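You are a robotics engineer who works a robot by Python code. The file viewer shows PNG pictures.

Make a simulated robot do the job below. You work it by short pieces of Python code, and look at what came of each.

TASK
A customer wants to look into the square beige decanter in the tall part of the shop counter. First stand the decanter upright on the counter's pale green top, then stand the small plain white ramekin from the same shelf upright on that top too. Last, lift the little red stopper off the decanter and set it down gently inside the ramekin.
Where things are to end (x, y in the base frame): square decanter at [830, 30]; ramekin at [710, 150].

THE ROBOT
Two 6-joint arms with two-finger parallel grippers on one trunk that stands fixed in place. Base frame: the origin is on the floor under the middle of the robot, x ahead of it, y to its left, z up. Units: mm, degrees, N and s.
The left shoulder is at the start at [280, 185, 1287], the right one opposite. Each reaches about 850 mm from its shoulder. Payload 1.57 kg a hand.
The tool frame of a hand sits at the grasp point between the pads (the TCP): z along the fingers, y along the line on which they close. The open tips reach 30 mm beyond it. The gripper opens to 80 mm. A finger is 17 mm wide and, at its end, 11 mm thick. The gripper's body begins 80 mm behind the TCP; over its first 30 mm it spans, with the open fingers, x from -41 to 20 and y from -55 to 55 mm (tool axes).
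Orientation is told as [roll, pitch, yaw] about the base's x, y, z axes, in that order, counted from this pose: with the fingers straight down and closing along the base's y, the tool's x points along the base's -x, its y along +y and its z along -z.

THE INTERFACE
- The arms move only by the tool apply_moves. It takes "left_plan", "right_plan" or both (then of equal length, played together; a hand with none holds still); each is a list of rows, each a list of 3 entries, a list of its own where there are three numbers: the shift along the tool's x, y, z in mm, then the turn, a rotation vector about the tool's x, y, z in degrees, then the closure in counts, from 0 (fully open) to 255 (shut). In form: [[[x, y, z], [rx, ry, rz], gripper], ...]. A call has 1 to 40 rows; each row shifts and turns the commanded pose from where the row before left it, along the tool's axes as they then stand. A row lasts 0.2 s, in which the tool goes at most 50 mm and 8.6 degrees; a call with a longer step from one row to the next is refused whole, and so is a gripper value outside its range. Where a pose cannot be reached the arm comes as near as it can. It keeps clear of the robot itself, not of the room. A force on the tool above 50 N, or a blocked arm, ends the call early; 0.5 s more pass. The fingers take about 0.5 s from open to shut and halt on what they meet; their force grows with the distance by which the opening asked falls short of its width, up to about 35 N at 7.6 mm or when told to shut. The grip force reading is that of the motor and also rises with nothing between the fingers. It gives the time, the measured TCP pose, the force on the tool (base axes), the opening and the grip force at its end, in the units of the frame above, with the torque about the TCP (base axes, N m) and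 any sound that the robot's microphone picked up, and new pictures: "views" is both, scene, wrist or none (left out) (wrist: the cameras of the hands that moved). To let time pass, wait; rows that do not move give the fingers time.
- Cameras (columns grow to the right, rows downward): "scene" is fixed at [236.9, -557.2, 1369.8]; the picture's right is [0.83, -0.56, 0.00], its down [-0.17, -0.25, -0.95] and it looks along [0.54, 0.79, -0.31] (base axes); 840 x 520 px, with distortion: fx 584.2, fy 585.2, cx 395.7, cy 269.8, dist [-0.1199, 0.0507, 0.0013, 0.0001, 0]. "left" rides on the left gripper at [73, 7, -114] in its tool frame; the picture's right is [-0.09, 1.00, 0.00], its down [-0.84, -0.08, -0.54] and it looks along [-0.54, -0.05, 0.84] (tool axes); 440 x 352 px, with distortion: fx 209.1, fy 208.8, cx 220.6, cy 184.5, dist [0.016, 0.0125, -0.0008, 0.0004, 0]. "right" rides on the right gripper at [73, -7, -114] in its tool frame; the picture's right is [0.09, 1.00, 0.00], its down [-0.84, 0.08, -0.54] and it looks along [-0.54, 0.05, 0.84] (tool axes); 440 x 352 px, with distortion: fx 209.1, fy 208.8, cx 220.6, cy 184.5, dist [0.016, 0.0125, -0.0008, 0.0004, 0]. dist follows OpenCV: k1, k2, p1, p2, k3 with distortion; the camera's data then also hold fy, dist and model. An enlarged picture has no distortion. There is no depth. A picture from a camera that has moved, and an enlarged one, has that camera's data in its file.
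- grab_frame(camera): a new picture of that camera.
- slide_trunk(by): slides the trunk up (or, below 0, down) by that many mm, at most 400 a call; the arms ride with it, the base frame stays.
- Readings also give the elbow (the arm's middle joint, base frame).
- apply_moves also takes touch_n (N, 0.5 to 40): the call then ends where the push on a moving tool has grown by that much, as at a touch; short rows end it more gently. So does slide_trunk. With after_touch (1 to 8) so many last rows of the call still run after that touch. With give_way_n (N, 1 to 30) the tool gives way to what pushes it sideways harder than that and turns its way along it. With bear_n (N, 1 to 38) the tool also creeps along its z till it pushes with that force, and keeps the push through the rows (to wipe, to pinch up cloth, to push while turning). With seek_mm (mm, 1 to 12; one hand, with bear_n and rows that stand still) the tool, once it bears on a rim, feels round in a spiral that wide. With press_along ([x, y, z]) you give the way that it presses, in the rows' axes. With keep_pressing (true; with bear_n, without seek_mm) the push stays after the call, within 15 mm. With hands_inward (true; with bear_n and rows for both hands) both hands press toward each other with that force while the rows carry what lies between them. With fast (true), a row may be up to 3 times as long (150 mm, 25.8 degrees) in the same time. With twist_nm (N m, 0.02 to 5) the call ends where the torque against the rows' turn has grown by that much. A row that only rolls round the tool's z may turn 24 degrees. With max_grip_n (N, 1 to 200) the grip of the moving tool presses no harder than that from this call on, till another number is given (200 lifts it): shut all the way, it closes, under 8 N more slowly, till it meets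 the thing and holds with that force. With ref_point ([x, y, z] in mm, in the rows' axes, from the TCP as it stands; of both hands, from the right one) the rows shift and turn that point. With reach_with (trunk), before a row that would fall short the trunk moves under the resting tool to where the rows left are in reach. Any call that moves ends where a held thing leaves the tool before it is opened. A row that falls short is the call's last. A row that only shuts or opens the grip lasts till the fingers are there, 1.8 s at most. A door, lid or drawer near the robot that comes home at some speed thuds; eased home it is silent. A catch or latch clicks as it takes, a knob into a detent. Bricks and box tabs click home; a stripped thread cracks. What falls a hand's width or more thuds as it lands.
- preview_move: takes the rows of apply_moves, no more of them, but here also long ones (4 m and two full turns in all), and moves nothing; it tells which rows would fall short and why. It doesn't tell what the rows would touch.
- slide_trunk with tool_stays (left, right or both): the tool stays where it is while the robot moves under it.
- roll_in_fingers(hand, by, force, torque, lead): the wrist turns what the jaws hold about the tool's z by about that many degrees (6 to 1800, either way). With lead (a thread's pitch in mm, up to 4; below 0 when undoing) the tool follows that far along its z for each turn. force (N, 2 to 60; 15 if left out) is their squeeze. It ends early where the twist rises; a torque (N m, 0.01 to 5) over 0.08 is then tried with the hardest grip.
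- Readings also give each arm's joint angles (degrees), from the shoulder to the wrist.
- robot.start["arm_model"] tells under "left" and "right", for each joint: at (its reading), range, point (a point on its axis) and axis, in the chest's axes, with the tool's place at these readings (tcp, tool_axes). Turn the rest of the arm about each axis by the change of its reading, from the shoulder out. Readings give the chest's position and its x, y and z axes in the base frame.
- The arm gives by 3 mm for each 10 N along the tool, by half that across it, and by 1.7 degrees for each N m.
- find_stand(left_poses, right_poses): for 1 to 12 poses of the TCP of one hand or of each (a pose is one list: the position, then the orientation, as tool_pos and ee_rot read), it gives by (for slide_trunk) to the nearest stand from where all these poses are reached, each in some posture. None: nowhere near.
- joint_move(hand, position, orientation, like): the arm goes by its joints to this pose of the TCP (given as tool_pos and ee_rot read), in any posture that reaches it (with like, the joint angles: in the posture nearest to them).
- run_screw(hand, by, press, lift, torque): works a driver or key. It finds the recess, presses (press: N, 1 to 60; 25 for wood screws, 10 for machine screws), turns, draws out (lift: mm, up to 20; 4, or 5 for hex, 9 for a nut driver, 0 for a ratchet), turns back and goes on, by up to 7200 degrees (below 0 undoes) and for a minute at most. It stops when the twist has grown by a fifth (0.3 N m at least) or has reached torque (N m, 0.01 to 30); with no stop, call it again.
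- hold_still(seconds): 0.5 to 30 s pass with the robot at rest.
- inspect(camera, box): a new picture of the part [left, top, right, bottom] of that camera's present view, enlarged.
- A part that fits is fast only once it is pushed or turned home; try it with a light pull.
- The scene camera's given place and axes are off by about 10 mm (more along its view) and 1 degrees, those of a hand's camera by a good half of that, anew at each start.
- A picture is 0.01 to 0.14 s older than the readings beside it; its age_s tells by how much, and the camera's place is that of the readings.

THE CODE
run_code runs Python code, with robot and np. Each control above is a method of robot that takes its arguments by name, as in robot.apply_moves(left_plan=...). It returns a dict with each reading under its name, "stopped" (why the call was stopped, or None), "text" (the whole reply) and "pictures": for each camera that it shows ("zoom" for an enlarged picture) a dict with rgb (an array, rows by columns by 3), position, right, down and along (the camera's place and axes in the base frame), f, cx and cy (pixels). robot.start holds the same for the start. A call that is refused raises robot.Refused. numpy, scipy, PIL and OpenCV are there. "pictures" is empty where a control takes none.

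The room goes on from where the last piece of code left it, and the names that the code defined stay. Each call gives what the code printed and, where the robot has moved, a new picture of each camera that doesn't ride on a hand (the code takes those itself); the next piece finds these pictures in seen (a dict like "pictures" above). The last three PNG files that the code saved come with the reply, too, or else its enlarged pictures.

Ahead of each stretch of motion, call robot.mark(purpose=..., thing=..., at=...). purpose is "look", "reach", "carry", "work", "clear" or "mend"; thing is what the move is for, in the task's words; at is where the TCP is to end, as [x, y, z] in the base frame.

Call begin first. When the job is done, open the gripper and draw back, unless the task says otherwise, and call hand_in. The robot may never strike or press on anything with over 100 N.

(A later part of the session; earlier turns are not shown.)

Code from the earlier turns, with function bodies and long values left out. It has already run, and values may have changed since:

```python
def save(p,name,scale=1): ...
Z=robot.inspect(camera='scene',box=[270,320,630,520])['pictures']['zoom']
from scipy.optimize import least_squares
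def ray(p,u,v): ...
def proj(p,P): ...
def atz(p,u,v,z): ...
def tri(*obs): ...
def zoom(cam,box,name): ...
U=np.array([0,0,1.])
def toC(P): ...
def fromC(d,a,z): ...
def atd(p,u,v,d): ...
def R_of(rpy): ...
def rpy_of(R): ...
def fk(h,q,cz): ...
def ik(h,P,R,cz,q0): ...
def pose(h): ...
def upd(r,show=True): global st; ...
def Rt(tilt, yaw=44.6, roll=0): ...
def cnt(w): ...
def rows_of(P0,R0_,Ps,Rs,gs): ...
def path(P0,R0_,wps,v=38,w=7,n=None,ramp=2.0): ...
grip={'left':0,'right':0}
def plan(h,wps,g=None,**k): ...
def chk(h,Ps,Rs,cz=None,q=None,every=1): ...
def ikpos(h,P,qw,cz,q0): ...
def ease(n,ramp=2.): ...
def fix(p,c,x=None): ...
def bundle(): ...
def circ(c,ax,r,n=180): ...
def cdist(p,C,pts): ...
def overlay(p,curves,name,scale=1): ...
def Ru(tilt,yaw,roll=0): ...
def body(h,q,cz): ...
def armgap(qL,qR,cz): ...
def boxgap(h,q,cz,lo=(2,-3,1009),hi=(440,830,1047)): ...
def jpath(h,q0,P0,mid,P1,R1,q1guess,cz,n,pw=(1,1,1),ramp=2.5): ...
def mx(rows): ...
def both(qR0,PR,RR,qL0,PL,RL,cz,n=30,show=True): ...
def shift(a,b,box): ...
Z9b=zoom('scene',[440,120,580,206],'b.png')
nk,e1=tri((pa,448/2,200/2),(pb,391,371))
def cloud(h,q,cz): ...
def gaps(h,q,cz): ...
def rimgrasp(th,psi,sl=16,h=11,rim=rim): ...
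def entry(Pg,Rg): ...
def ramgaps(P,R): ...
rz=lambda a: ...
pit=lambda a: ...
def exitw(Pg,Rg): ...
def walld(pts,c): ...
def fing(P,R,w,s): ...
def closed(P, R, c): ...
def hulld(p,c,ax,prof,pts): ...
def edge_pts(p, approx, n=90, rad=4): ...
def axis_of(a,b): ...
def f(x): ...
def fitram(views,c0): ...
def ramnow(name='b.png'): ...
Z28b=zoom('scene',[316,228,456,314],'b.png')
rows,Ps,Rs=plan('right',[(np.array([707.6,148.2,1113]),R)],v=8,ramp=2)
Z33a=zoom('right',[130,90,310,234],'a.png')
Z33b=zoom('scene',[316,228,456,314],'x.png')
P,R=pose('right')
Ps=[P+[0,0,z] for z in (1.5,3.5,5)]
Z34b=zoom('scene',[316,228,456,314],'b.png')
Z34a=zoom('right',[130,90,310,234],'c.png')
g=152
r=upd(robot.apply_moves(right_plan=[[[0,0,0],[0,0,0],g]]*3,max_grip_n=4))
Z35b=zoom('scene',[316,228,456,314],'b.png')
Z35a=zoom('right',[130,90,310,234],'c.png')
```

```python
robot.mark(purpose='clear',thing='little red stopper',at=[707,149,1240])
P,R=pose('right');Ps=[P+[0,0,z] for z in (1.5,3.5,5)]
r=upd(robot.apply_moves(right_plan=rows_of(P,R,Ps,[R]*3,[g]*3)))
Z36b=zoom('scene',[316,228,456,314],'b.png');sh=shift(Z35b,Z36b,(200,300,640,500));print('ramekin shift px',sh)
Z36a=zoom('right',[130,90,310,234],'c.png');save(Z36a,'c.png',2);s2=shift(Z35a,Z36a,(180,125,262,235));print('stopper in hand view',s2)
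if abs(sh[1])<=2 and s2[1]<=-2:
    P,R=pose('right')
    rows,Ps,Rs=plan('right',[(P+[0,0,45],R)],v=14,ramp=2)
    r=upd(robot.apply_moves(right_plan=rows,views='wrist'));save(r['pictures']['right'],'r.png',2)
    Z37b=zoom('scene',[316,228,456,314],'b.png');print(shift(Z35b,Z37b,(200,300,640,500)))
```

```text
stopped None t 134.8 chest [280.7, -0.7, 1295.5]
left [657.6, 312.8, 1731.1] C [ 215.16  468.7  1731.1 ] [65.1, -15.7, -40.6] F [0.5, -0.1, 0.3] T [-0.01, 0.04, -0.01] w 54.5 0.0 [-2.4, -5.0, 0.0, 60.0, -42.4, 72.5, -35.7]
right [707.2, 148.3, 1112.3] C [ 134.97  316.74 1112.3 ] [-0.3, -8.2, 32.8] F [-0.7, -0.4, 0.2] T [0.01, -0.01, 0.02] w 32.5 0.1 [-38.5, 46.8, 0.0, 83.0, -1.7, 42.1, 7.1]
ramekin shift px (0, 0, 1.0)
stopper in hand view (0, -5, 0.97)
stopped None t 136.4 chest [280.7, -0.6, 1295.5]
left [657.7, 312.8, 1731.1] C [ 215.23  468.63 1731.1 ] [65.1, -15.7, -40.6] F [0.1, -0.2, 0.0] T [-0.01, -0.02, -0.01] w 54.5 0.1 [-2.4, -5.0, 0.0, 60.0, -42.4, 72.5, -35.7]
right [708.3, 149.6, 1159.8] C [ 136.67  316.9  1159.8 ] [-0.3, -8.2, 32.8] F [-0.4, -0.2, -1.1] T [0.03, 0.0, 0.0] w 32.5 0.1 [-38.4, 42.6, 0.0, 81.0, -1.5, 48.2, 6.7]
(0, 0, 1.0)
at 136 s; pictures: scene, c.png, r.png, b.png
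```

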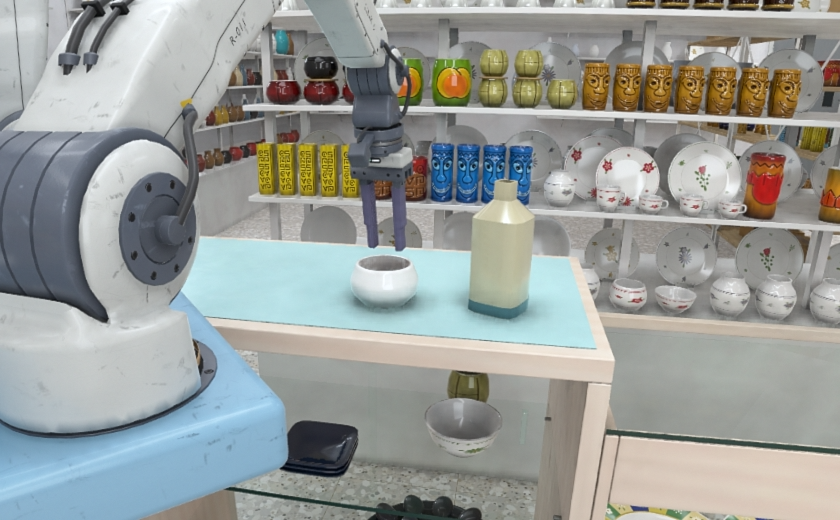

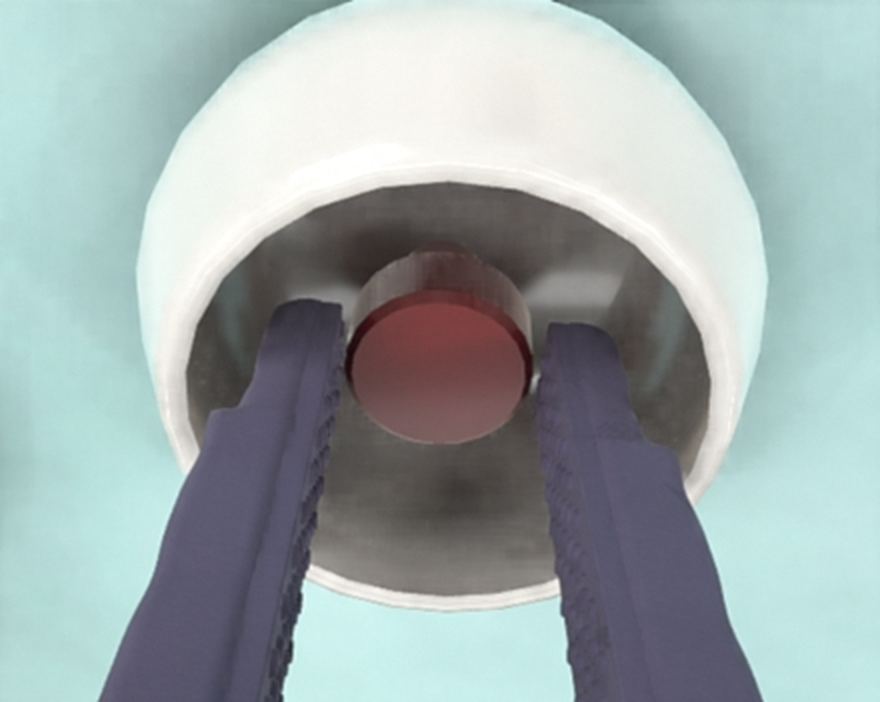

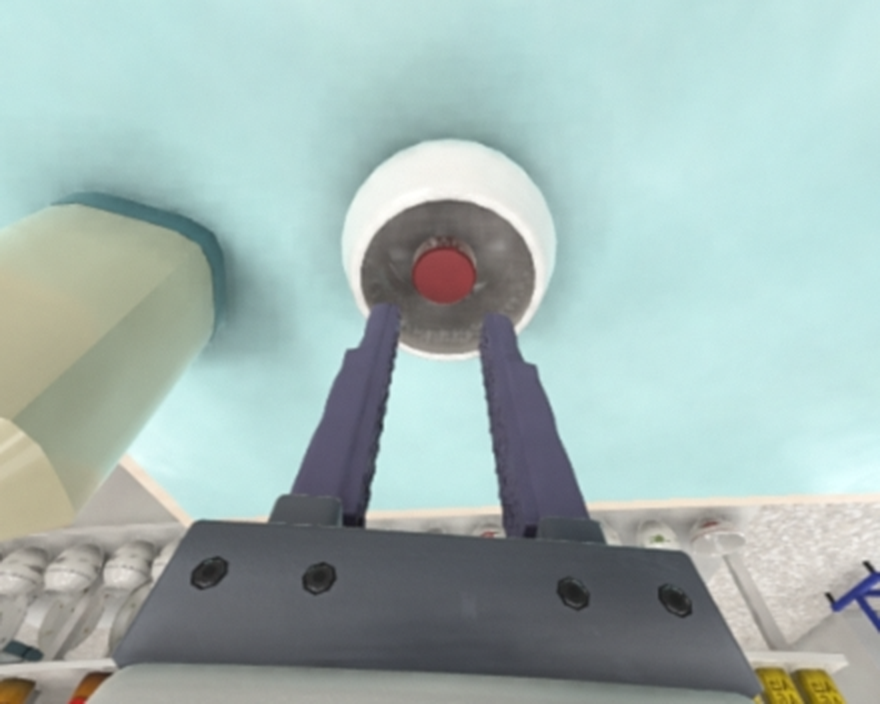

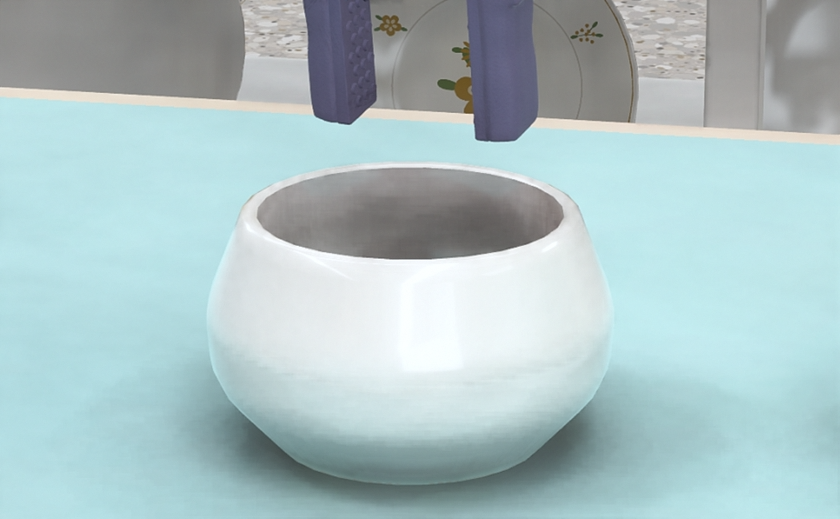

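```python
P,R=pose('right');Pe=np.array([685,140,1260.])
robot.mark(purpose='clear',thing='little red stopper',at=Pe.tolist())
rows,Ps,Rs=plan('right',[(Pe,R)],g=0,v=25,ramp=2)
r=upd(robot.apply_moves(right_plan=rows,views='wrist',max_grip_n=200));save(r['pictures']['right'],'r.png',2)
Z38=robot.inspect(camera='scene',box=[316,228,456,314])['pictures']['zoom'];print(shift(Z37b,Z38,(200,160,640,500)))
s=least_squares(lambda x:cdist(fix(Z38,'s'),circ(np.array([x[0],x[1],1106.]),U,x[2]),[(257,212),(300,181),(410,168),(520,182),(564,213),(520,246),(410,259),(300,245)]),[710,150,38]);print('ramekin',s.x)
Z39=robot.inspect(camera='scene',box=[440,120,580,206])['pictures']['zoom'];print('decanter',nk,shift(Z9b,Z39,(300,355,480,515)))
Z40=zoom('scene',[270,320,630,520],'b.png')
print('bowl',shift(Z,Z40,(360,200,520,335)),'mug',shift(Z,Z40,(405,140,505,200)),'plates',shift(Z,Z40,(70,280,205,385)))
```

```text
stopped None t 138.2 chest [280.7, -0.7, 1295.5]
left [657.6, 312.8, 1731.1] C [ 215.16  468.7  1731.1 ] [65.1, -15.7, -40.6] F [0.1, 0.0, 0.4] T [0.01, 0.0, 0.01] w 54.5 0.1 [-2.4, -5.0, 0.0, 60.0, -42.4, 72.5, -35.7]
right [686.5, 139.2, 1259.6] C [ 113.84  324.8  1259.6 ] [0.3, -8.1, 32.6] F [0.1, 0.7, 0.5] T [-0.01, 0.0, 0.0] w 80.1 0.0 [-39.0, 31.9, 0.0, 79.5, -0.9, 60.5, 6.7]
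(0, 0, 1.0)
ramekin [709.06 152.85  38.47]
decanter [ 830.85   30.34 1236.43] (0, 0, 0.98)
bowl (0, 0, 0.95) mug (0, 0, 0.96) plates (0, 0, 1.0)
at 138 s; pictures: scene, r.png, b.png
```

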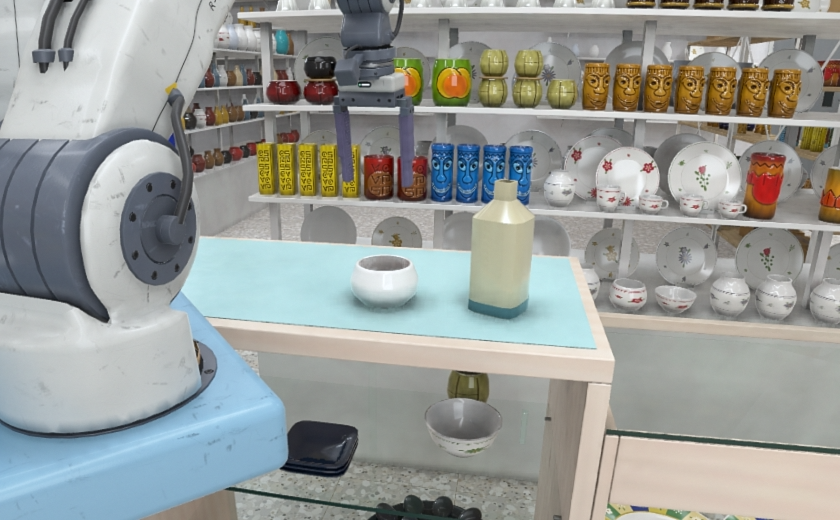

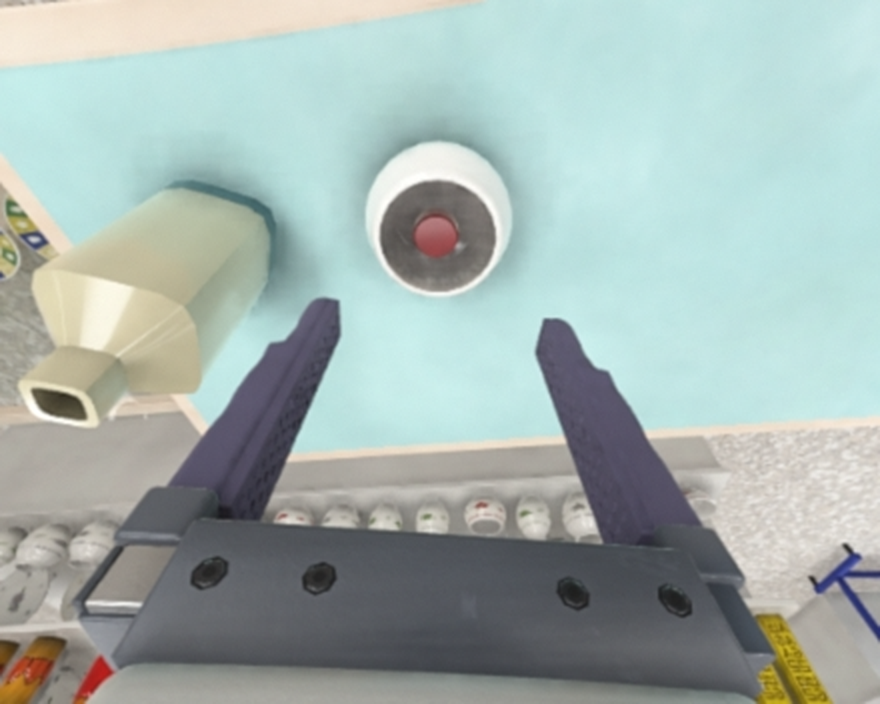

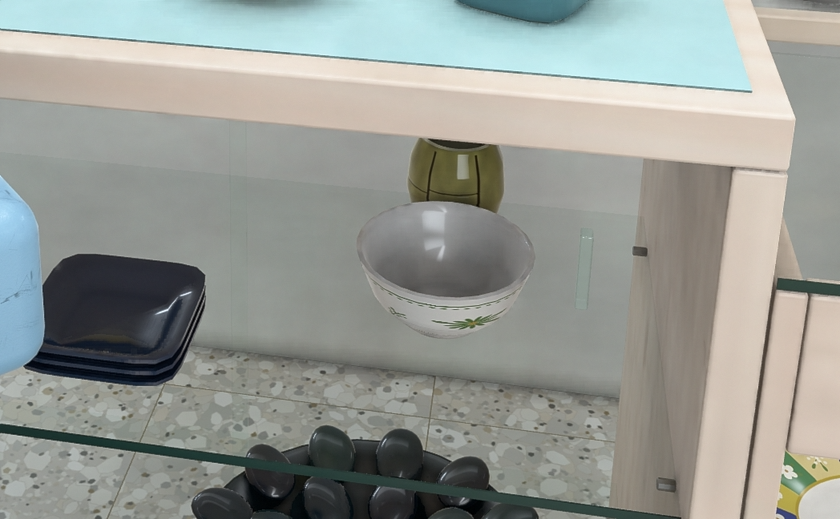

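Request:
hand_in()

```text
Handed in.
```

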